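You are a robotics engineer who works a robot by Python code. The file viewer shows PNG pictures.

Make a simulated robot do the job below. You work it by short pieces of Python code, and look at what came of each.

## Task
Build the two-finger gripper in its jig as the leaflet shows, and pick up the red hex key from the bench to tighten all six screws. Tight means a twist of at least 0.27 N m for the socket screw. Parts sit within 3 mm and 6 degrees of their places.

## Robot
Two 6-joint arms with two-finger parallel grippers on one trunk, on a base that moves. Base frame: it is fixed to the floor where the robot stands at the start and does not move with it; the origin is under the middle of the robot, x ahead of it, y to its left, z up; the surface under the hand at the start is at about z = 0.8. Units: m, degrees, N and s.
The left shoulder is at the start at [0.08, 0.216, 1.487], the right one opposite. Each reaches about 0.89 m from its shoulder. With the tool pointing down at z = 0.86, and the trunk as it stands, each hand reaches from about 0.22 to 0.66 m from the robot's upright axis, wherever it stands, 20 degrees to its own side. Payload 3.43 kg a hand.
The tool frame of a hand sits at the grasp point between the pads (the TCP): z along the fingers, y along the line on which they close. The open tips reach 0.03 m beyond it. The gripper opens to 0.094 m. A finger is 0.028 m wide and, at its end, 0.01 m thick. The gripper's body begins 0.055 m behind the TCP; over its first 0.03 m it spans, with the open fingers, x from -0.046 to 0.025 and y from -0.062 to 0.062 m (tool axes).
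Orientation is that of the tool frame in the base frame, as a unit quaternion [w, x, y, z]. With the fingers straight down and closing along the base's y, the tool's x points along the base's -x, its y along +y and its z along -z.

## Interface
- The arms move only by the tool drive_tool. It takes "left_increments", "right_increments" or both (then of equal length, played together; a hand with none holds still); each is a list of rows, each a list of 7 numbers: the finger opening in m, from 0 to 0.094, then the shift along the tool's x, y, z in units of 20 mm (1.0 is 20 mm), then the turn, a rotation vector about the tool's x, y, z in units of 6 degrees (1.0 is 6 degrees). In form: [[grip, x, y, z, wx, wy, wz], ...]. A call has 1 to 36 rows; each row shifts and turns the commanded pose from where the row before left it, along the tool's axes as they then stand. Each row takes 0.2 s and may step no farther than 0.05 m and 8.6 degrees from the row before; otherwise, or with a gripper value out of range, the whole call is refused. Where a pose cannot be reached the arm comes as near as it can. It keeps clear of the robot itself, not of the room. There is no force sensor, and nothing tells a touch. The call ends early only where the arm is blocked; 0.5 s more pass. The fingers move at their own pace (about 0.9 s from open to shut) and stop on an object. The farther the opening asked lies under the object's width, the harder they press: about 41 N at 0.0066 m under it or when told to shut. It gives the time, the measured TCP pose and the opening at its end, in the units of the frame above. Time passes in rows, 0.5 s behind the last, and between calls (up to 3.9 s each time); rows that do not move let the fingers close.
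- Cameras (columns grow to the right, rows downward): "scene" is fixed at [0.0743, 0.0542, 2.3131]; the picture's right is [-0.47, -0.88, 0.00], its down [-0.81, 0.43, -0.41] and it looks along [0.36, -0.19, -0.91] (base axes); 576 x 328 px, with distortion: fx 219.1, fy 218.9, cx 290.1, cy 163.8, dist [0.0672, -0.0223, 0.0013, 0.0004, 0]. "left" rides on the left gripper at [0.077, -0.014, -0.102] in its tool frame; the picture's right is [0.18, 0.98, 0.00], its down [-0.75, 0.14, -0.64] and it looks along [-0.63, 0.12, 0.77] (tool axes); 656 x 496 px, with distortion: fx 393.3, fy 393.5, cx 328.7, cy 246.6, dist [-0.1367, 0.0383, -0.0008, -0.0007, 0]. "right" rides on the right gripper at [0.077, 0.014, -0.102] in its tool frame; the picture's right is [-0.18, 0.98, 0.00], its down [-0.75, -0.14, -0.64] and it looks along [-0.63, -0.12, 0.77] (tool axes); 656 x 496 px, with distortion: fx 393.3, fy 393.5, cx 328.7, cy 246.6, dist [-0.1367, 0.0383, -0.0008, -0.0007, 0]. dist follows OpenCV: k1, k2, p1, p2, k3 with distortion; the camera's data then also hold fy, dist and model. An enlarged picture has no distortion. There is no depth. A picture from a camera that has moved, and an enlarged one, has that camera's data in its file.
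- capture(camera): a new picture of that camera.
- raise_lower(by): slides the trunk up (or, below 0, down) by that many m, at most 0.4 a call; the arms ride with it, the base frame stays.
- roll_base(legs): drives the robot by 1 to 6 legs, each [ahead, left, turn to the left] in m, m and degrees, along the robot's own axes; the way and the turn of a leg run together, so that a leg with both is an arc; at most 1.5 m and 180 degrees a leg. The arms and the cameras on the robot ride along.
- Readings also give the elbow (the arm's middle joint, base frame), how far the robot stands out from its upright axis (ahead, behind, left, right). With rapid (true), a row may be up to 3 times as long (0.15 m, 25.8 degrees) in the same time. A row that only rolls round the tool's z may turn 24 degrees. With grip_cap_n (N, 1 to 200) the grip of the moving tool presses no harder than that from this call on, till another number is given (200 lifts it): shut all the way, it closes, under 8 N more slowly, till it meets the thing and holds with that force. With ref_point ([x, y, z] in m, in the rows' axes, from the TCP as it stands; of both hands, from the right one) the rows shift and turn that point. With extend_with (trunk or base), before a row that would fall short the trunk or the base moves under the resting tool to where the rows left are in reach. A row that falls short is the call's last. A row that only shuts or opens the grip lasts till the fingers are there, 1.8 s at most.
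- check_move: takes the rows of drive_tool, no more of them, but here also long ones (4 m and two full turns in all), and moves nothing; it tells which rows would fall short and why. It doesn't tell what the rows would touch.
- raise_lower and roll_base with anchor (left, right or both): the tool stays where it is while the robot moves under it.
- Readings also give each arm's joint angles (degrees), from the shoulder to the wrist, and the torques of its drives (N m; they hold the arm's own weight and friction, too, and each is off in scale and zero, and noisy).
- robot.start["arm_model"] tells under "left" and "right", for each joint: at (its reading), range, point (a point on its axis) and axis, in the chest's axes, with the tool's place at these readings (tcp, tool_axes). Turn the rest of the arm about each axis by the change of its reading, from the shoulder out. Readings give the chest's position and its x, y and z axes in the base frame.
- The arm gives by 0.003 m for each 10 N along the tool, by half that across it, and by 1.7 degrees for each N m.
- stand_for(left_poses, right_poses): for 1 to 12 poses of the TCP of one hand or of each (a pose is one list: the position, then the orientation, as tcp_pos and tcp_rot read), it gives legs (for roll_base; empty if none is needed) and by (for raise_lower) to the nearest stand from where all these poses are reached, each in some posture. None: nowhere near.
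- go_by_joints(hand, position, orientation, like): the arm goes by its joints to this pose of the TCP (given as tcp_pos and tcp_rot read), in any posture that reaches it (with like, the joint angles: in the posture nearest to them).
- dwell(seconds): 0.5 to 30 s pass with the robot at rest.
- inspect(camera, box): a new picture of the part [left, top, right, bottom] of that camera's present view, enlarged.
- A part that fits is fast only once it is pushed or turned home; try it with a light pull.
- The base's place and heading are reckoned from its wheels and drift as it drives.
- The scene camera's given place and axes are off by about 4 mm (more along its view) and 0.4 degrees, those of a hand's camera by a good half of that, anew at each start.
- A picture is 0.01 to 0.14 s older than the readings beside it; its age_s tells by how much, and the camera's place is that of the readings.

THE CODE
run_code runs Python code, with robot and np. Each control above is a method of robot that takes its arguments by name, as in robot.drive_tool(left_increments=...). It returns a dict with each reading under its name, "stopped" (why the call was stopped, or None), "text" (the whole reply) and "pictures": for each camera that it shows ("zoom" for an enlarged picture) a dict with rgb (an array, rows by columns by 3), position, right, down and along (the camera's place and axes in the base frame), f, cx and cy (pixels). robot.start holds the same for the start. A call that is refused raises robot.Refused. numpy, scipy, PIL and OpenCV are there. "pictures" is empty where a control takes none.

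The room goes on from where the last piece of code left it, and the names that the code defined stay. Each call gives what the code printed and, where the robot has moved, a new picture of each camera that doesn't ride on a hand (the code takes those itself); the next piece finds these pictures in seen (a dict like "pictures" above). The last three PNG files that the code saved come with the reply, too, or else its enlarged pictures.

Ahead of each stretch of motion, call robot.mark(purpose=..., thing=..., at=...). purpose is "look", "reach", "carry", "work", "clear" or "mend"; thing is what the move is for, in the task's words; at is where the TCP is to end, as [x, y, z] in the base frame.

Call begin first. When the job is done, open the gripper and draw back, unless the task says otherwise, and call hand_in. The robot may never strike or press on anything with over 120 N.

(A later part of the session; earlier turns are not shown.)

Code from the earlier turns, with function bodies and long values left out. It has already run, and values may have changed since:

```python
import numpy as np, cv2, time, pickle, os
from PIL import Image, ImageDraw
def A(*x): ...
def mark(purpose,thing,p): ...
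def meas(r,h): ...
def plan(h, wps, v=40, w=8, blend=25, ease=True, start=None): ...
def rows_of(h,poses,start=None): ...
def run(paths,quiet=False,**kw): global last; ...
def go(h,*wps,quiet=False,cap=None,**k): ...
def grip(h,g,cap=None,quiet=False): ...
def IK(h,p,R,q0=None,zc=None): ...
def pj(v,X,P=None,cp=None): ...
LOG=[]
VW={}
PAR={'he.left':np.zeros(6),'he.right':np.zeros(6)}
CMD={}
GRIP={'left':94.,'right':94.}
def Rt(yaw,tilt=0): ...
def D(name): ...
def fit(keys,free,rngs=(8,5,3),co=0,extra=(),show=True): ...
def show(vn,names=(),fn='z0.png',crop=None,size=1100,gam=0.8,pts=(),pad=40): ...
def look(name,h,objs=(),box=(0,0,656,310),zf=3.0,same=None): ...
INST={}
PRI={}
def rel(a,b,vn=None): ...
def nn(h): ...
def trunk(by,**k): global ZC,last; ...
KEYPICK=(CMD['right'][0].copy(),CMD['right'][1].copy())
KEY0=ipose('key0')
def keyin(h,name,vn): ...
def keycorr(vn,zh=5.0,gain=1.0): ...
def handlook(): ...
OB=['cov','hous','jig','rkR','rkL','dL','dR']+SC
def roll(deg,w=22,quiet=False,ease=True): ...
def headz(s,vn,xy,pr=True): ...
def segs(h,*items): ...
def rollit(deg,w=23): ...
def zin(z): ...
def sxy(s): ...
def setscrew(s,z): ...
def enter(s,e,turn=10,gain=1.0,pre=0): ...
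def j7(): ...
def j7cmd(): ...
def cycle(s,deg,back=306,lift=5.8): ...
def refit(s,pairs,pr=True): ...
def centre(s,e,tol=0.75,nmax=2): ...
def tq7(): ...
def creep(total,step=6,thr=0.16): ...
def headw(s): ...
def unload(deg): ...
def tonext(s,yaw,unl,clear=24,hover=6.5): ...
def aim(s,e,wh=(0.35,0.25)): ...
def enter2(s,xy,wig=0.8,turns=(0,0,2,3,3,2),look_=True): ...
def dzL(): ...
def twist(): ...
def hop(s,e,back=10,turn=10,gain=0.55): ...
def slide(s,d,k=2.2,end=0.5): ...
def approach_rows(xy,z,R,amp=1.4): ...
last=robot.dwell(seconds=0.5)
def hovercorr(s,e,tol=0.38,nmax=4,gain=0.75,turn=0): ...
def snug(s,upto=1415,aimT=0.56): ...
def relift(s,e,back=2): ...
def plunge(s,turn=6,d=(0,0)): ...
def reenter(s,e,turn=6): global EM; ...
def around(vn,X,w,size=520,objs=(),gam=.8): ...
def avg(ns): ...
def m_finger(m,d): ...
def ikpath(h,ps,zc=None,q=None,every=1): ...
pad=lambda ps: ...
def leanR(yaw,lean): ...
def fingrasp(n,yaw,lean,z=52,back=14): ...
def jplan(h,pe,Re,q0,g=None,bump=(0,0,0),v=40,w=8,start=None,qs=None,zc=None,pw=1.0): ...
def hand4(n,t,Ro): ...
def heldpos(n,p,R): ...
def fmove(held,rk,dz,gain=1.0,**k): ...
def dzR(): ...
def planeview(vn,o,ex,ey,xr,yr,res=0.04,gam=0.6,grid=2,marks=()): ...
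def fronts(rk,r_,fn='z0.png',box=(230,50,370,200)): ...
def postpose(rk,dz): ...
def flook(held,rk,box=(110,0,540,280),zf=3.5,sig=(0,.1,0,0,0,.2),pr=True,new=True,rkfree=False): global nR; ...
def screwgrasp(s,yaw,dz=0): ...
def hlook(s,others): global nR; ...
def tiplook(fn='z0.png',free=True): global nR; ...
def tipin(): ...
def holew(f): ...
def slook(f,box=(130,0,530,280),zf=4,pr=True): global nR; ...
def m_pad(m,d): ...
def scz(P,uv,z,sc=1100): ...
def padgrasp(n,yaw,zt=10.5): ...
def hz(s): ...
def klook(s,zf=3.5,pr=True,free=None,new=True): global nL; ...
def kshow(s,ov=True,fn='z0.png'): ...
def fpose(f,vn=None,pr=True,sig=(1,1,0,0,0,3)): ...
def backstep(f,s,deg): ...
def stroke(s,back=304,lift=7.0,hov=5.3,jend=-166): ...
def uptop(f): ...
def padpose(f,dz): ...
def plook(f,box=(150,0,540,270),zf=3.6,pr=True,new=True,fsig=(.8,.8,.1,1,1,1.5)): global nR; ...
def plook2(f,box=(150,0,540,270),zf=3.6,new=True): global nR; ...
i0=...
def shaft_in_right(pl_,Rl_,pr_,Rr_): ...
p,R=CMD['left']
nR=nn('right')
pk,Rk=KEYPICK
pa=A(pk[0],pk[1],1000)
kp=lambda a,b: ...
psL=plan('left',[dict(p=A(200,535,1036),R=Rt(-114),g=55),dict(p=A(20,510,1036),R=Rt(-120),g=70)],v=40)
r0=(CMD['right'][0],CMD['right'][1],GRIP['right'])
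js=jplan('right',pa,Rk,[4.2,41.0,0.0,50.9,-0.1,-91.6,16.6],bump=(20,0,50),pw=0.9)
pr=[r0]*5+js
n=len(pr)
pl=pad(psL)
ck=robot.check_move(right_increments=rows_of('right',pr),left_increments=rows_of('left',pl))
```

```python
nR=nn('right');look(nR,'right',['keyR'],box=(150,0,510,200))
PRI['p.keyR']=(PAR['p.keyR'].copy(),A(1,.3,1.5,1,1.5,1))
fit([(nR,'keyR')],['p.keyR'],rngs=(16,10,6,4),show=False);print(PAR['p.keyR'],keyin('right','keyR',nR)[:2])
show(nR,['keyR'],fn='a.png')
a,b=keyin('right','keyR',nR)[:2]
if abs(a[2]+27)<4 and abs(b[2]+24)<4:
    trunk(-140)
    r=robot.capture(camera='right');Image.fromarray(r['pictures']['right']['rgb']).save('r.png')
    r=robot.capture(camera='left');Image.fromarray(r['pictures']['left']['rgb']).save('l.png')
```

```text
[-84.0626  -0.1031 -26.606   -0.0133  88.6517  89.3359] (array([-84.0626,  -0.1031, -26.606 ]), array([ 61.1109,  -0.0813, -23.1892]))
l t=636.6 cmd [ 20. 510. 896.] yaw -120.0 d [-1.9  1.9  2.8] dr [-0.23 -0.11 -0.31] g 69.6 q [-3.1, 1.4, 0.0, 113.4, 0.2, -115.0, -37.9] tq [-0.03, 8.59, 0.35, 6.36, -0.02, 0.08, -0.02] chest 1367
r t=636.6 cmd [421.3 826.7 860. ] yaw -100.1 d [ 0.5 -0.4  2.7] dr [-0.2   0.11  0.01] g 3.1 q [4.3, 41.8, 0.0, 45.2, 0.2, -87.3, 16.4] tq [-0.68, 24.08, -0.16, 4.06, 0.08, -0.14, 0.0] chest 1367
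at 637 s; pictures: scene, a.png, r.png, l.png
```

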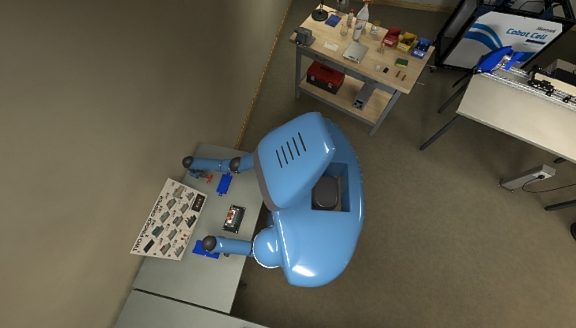

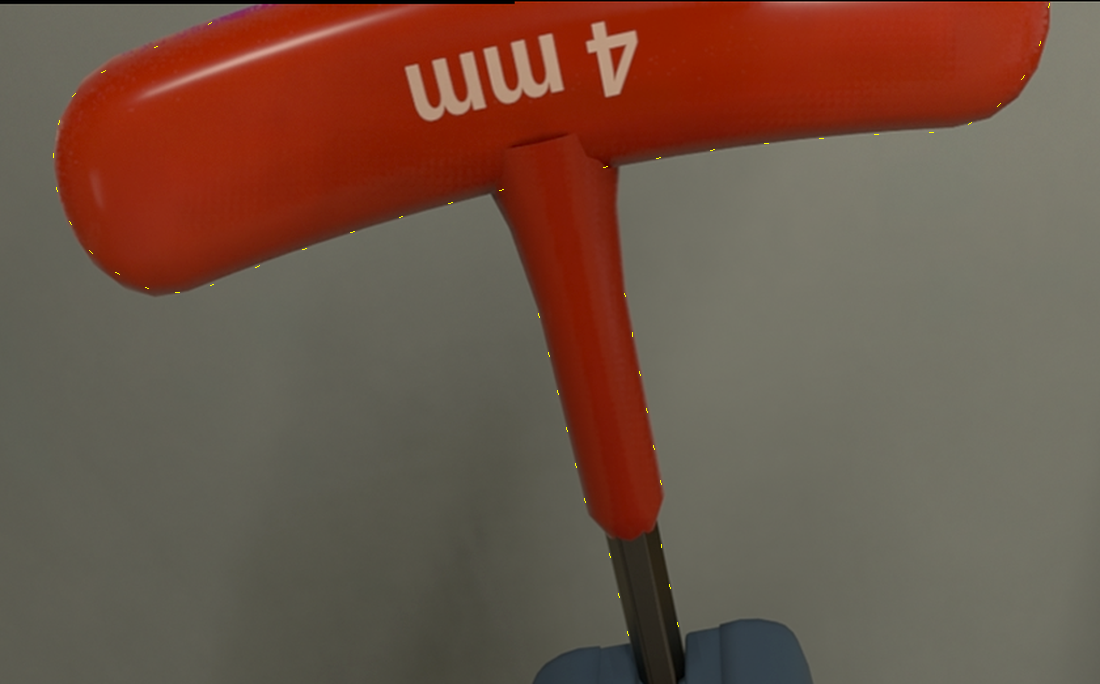

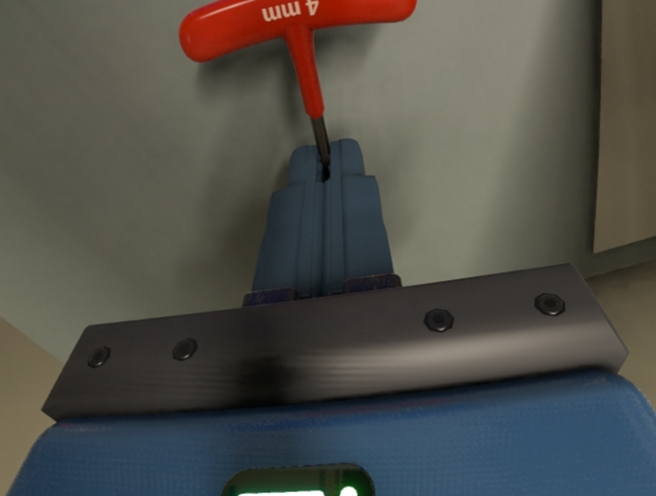

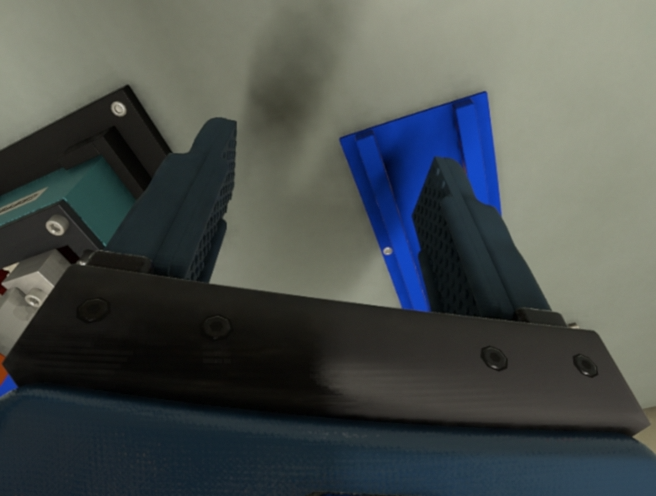

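```python
p2=A(pk[0],pk[1],830.4)
mark('carry','red hex key back to its place on the bench',p2)
go('right',dict(p=p2+A(0,0,6),v=14),dict(p=p2,v=4))
print(dzR())
m=meas(last,'right')[0][2];print(m)
if m<832.6:
    mark('clear','red hex key',p2+A(0,-60,120))
    grip('right',22)
r=robot.capture(camera='right');Image.fromarray(r['pictures']['right']['rgb']).save('r.png')
```

```text
r t=638.1 cmd [421.3 826.7 830.4] yaw -100.1 d [ 1.9 -0.9  3.1] dr [-0.3   0.17  0.01] g 3.1 q [4.4, 44.3, 0.0, 35.3, 0.2, -79.8, 16.4] tq [-0.76, 25.84, -0.75, 3.64, 0.1, -0.09, -0.03] chest 1367
[ 0.7792 -0.8031  3.6636]
833.5
at 638 s; pictures: scene, r.png
```

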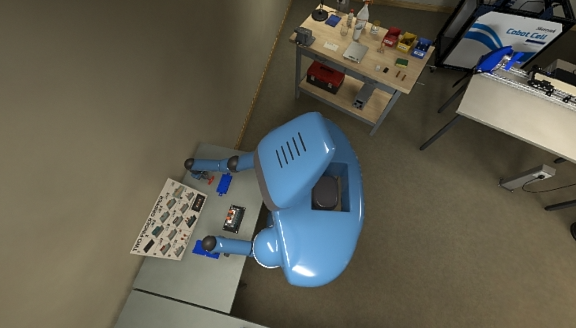

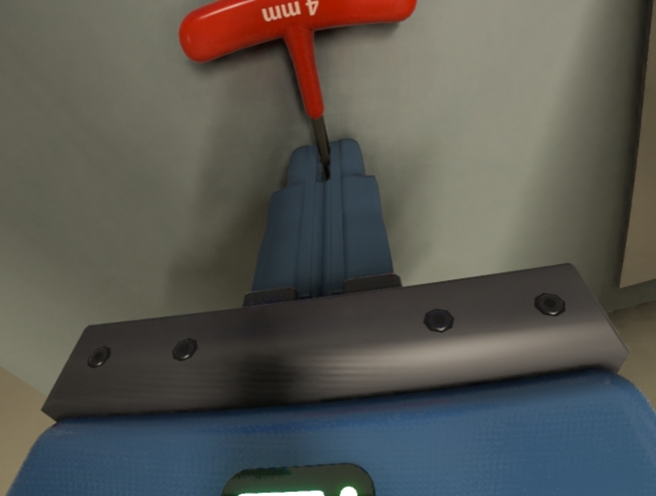

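```python
print([(np.round(l[2][0],1),l[4][1],l[4][3]) for l in LOG[i0-2:i0+1]])
p2=A(pk[0],pk[1],828.2)
go('right',dict(p=p2,n=2),ease=False)
print(dzR())
mark('clear','red hex key',p2+A(0,-60,120))
grip('right',22)
r=robot.capture(camera='right');Image.fromarray(r['pictures']['right']['rgb']).save('r.png')
```

```text
[(array([422.2, 827.3, 831.8]), 24.85, 3.77), (array([422.3, 827.5, 831.4]), 24.57, 4.68), (array([422.2, 827.6, 831.4]), 24.09, 4.1)]
r t=639.6 cmd [421.3 826.7 828.2] yaw -100.1 d [-0.1 -0.1  1.9] dr [-0.3   0.17  0.01] g 3.1 q [4.2, 44.5, 0.0, 34.4, 0.2, -79.2, 16.5] tq [-0.7, 24.32, -0.72, 4.01, 0.08, -0.09, 0.01] chest 1367
[-1.1667 -1.7401  3.1155]
r t=640.4 cmd [421.3 826.7 828.2] yaw -100.1 d [ 0.7 -0.9  1.5] dr [-0.3   0.17  0.01] g 21.9 q [4.2, 44.8, 0.0, 33.8, 0.2, -78.8, 16.5] tq [0.08, 24.67, -0.45, 3.59, 0.09, -0.17, 0.0] chest 1367
at 640 s; pictures: scene, r.png
```

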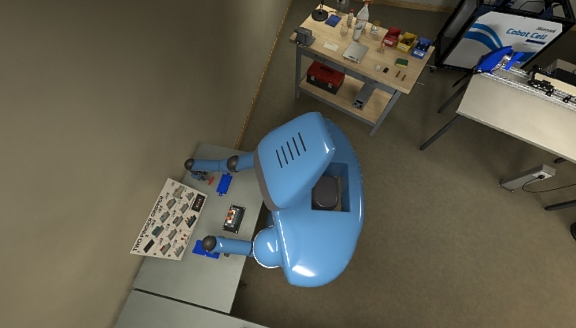

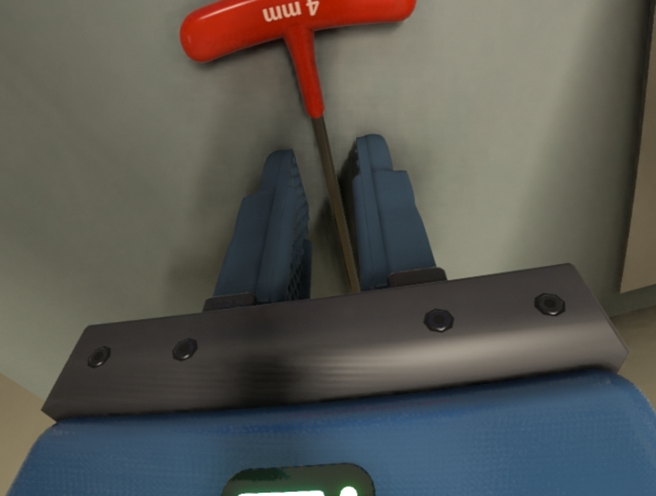

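```python
p,R=CMD['right'];pe=A(440,720,900)
mark('clear','red hex key',pe+A(0,0,120))
go('right',dict(p=p+A(0,-4,35),g=36,v=20),dict(p=pe,g=70))
trunk(120)
nR=nn('right');look(nR,'right',[],box=(0,0,656,330),zf=1.8);Image.fromarray(VW[nR]['rgb']).save('r.png')
nL=nn('left');look(nL,'left',list(OB),box=(0,0,300,280),zf=4);Image.fromarray(VW[nL]['rgb']).save('l.png')
```

```text
r t=642.2 cmd [440. 720. 900.] yaw -100.1 d [ 0.6 -0.8  4.1] dr [0.06 0.1  0.12] g 69.8 q [5.0, 20.7, 0.0, 88.2, 0.1, -108.9, 15.8] tq [-0.68, 18.58, -0.66, 4.41, 0.08, -0.18, 0.13] chest 1367
l t=644.2 cmd [  20.  510. 1016.] yaw -120.0 d [-0.8  2.2  3.1] dr [-0.23 -0.11 -0.31] g 69.6 q [-3.1, 1.3, 0.0, 113.4, 0.2, -114.8, -37.8] tq [0.2, 9.85, 0.37, 6.93, -0.03, -0.13, 0.0] chest 1486
r t=644.2 cmd [ 440.  720. 1020.] yaw -100.1 d [ 0.3 -0.7  2. ] dr [-0.04  0.16  0.12] g 69.8 q [5.0, 20.8, 0.0, 87.9, 0.1, -108.7, 15.8] tq [-0.32, 17.78, -1.08, 4.41, 0.13, -0.31, -0.04] chest 1486
at 644 s; pictures: scene, r.png, l.png
```

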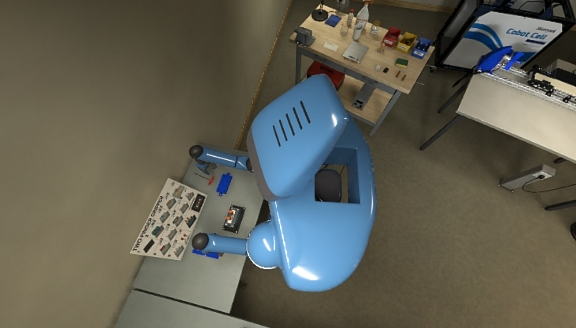

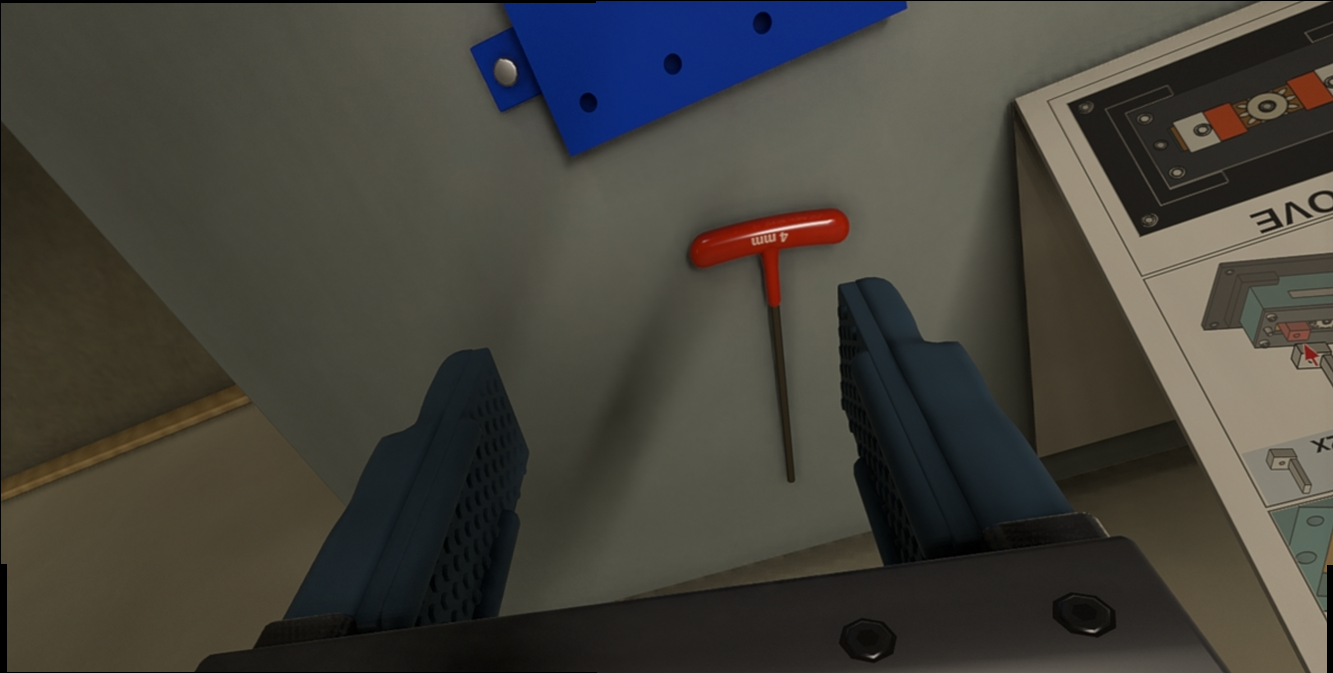

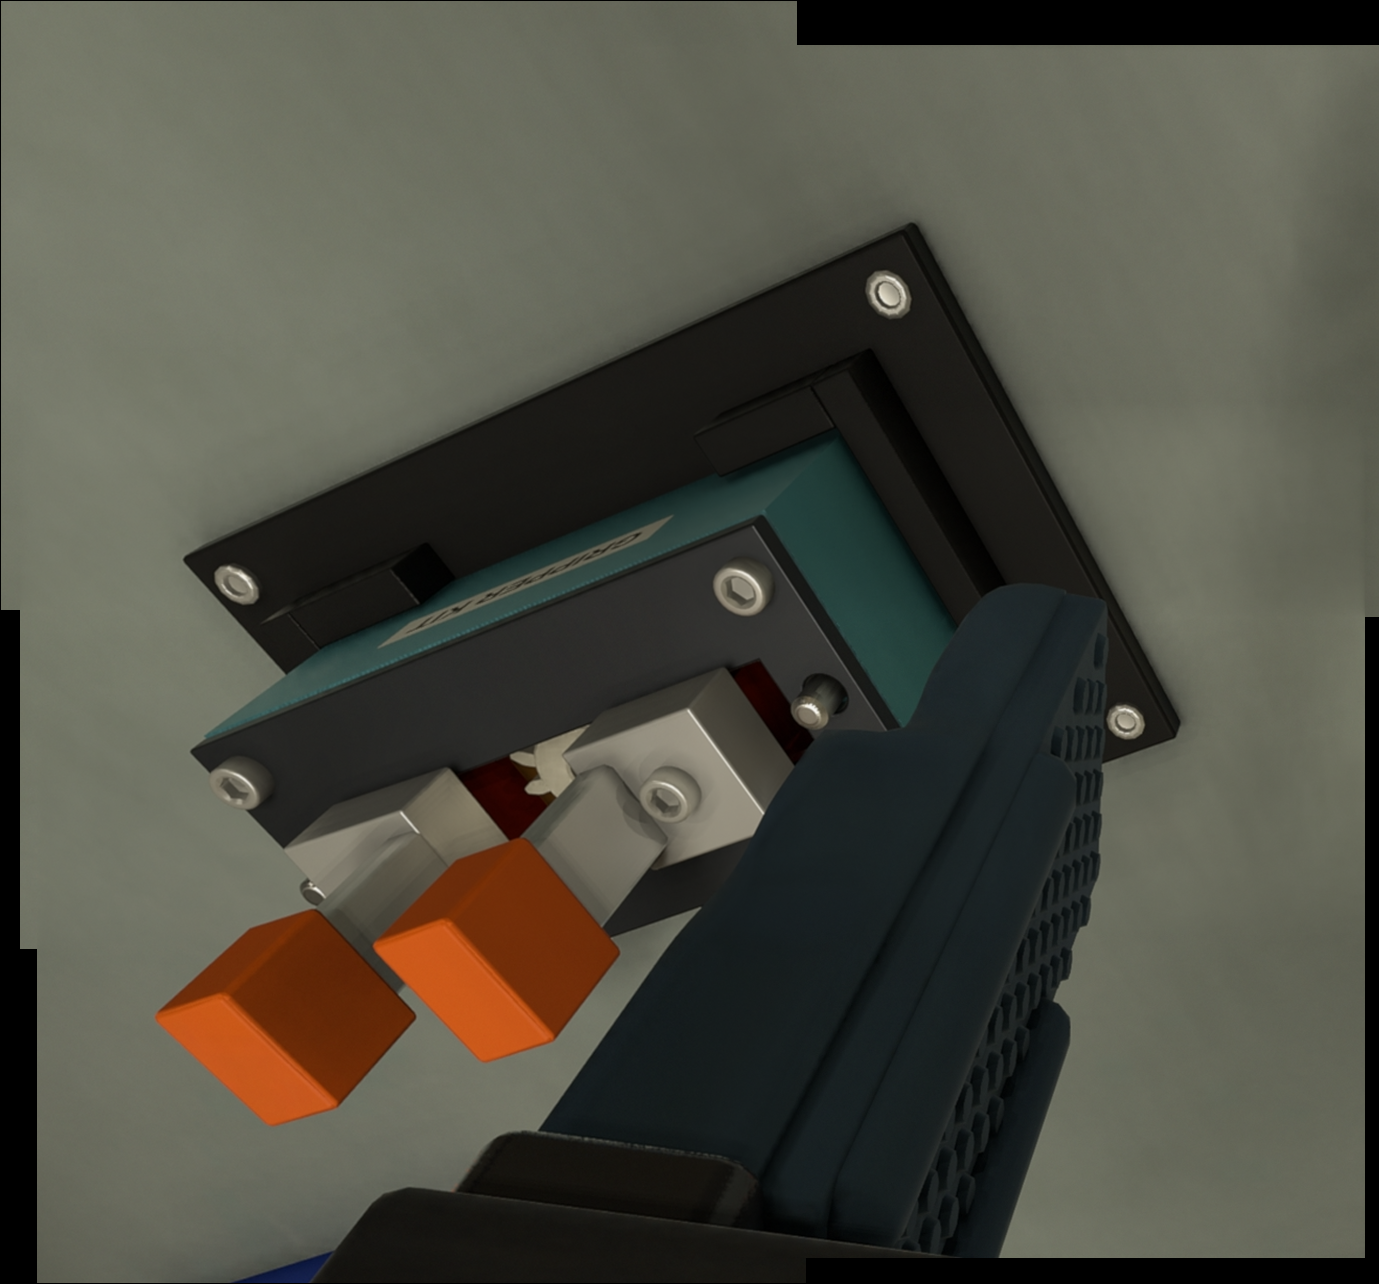

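```python
print(INST['pd1'],INST['pH'])
INST['padL']=('pad','hous');INST['padR']=('pad','hous')
PAR['p.padL']=A(-20.7,0.4,105.2,0,0,-0.7);PAR['p.padR']=A(19.85,-0.45,105.2,0,0,-2)
v=VW[nL];v['objs']=list(OB)+['padL','padR'];v['skip']=dict(VW['L109']['skip'])
for n_ in OB:
    if INST[n_][0]=='screw': v['skip'][n_]=('hex','tip')
PRI['p.hous']=(PAR['p.hous'].copy(),A(.6,.6,0,0,0,.5))
ks=[(nL,o) for o in('jig','cov','sFR','sFL')]
fit(ks,['d.'+nL,'p.hous'],rngs=(16,10,6,4),show=False)
for k in('padL','padR'): PRI['p.'+k]=(PAR['p.'+k].copy(),A(1.5,1.5,1.5,.5,.5,2))
for k in('fL','fR'): PRI['p.'+k]=(PAR['p.'+k].copy(),A(1,1,.1,0,0,1.5))
fit([(nL,o) for o in('padL','padR','fL','fR')],['p.padL','p.padR','p.fL','p.fR'],rngs=(12,8,5,4),show=False)
for k in('hous','padL','padR'): print(k,np.round(PAR['p.'+k],2))
print(np.round(rel('fL','hous'),2),np.round(rel('fR','hous'),2))
show(nL,['jig','cov','padL','padR','fL','fR','sFR','sFL','sL'],fn='l.png')
tk,Rk0=KEY0
v=VW[nR];im=Image.fromarray(v['rgb']);d=ImageDraw.Draw(im)
for X in (tk,tk+Rk0[:,2]*D('key').L):
    a,b=pj(v,X)[0];d.ellipse([a-5,b-5,a+5,b+5],outline='yellow')
im.save('r.png')
s0=robot.start['pictures']['scene']['rgb'];s1=robot.capture(camera='scene')['pictures']['scene']['rgb']
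Image.fromarray(np.hstack([s0[120:328,90:290],s1[120:328,90:290]])).resize((1600,832),Image.BICUBIC).save('a.png')
```

```text
('pad', 'table') ('pad', 'hand')
hous [ 0.29  0.39  7.11 -0.03 -0.01 -0.51]
padL [-19.67   0.62 104.86   0.89  -0.23   1.4 ]
padR [ 20.19  -0.12 105.4    0.39  -1.19  -3.92]
[ -31.34    0.67   59.68   -0.     -0.   -179.94] [31.04 -0.6  59.68 -0.   -0.   -1.61]
at 644 s; pictures: l.png, r.png, a.png
```

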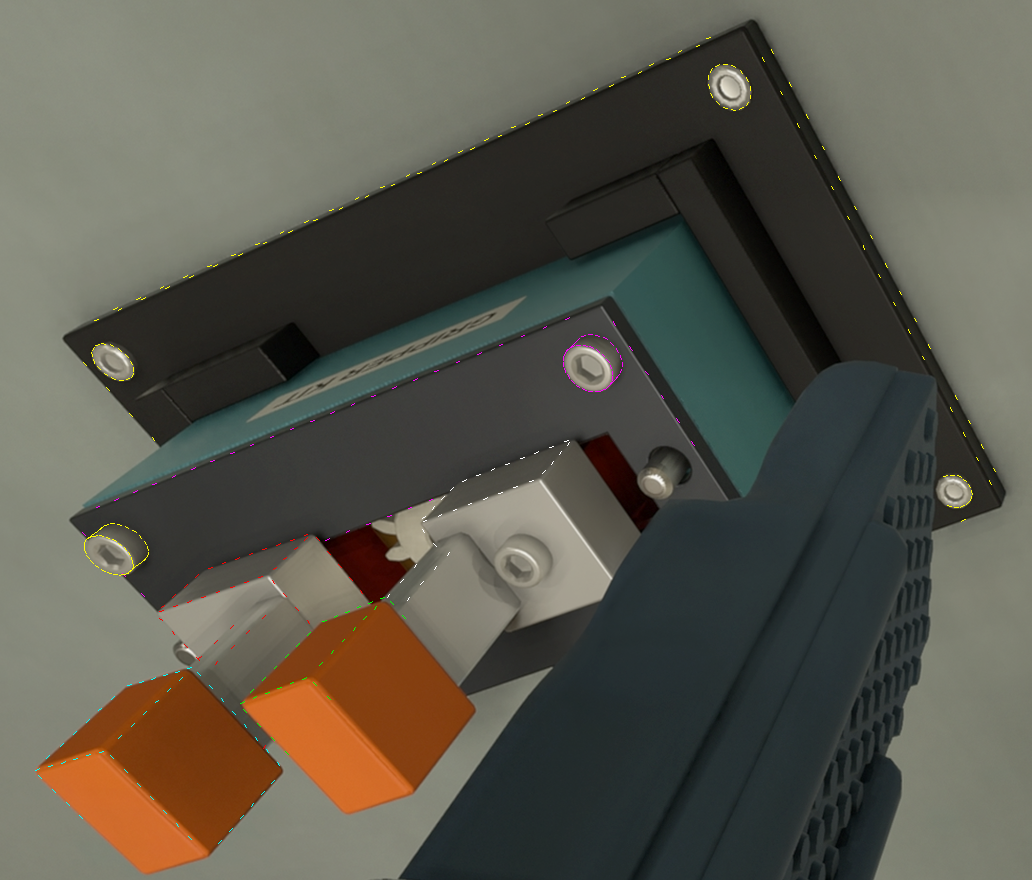

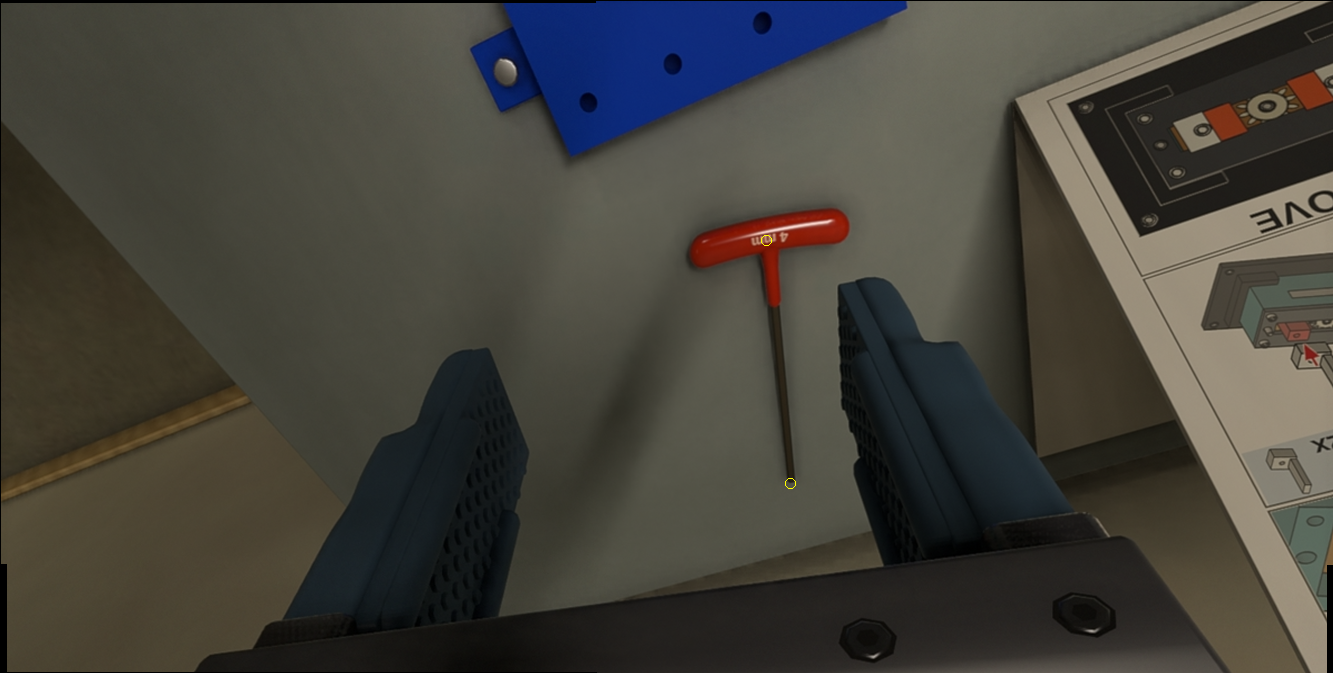

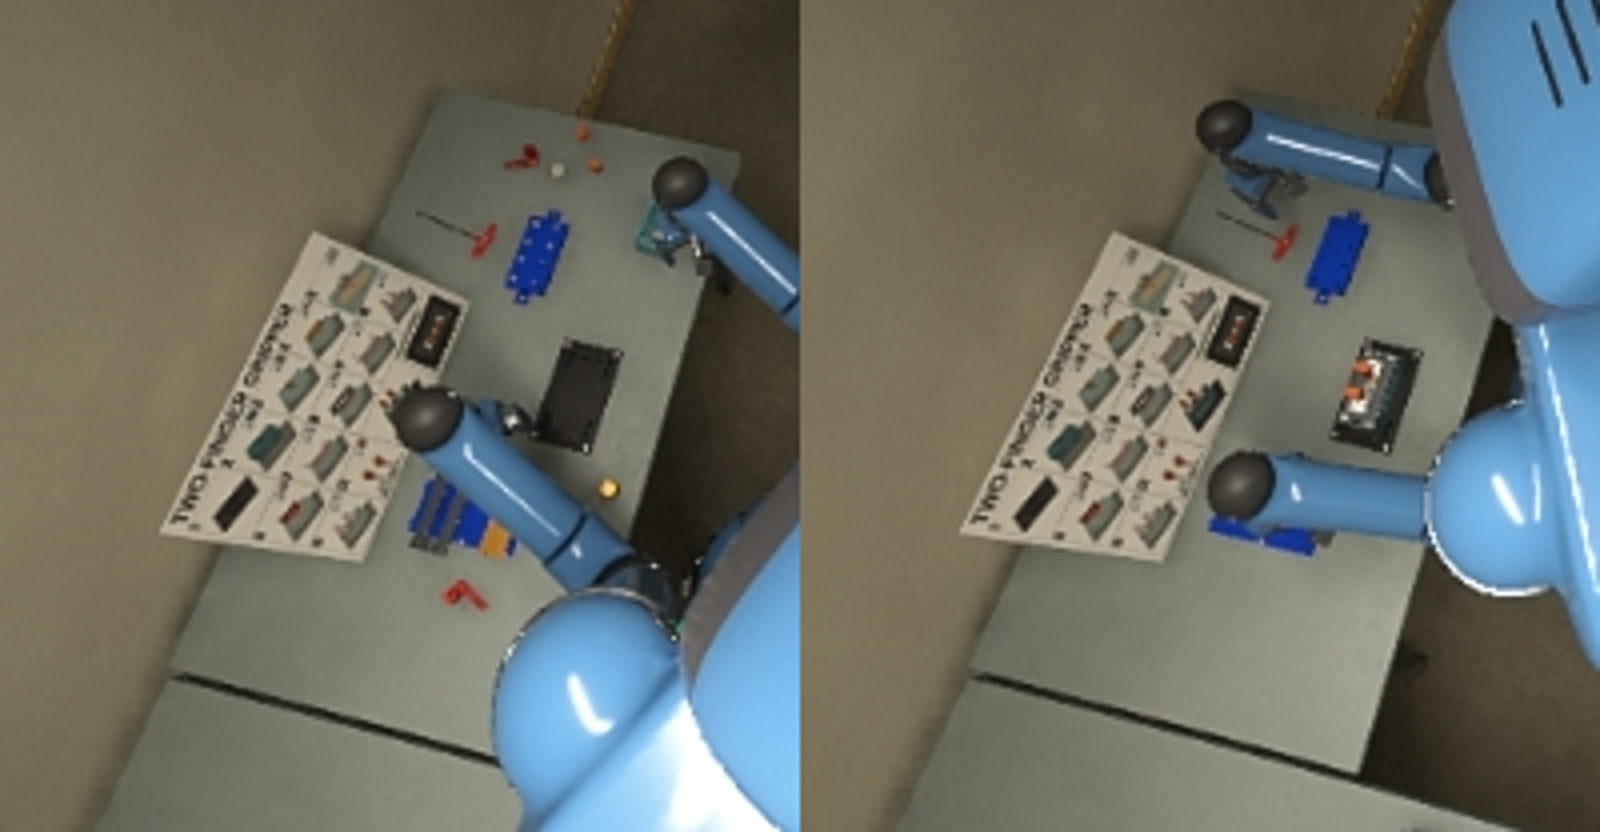

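Request:
hand_in()

```text
Handed in.
```

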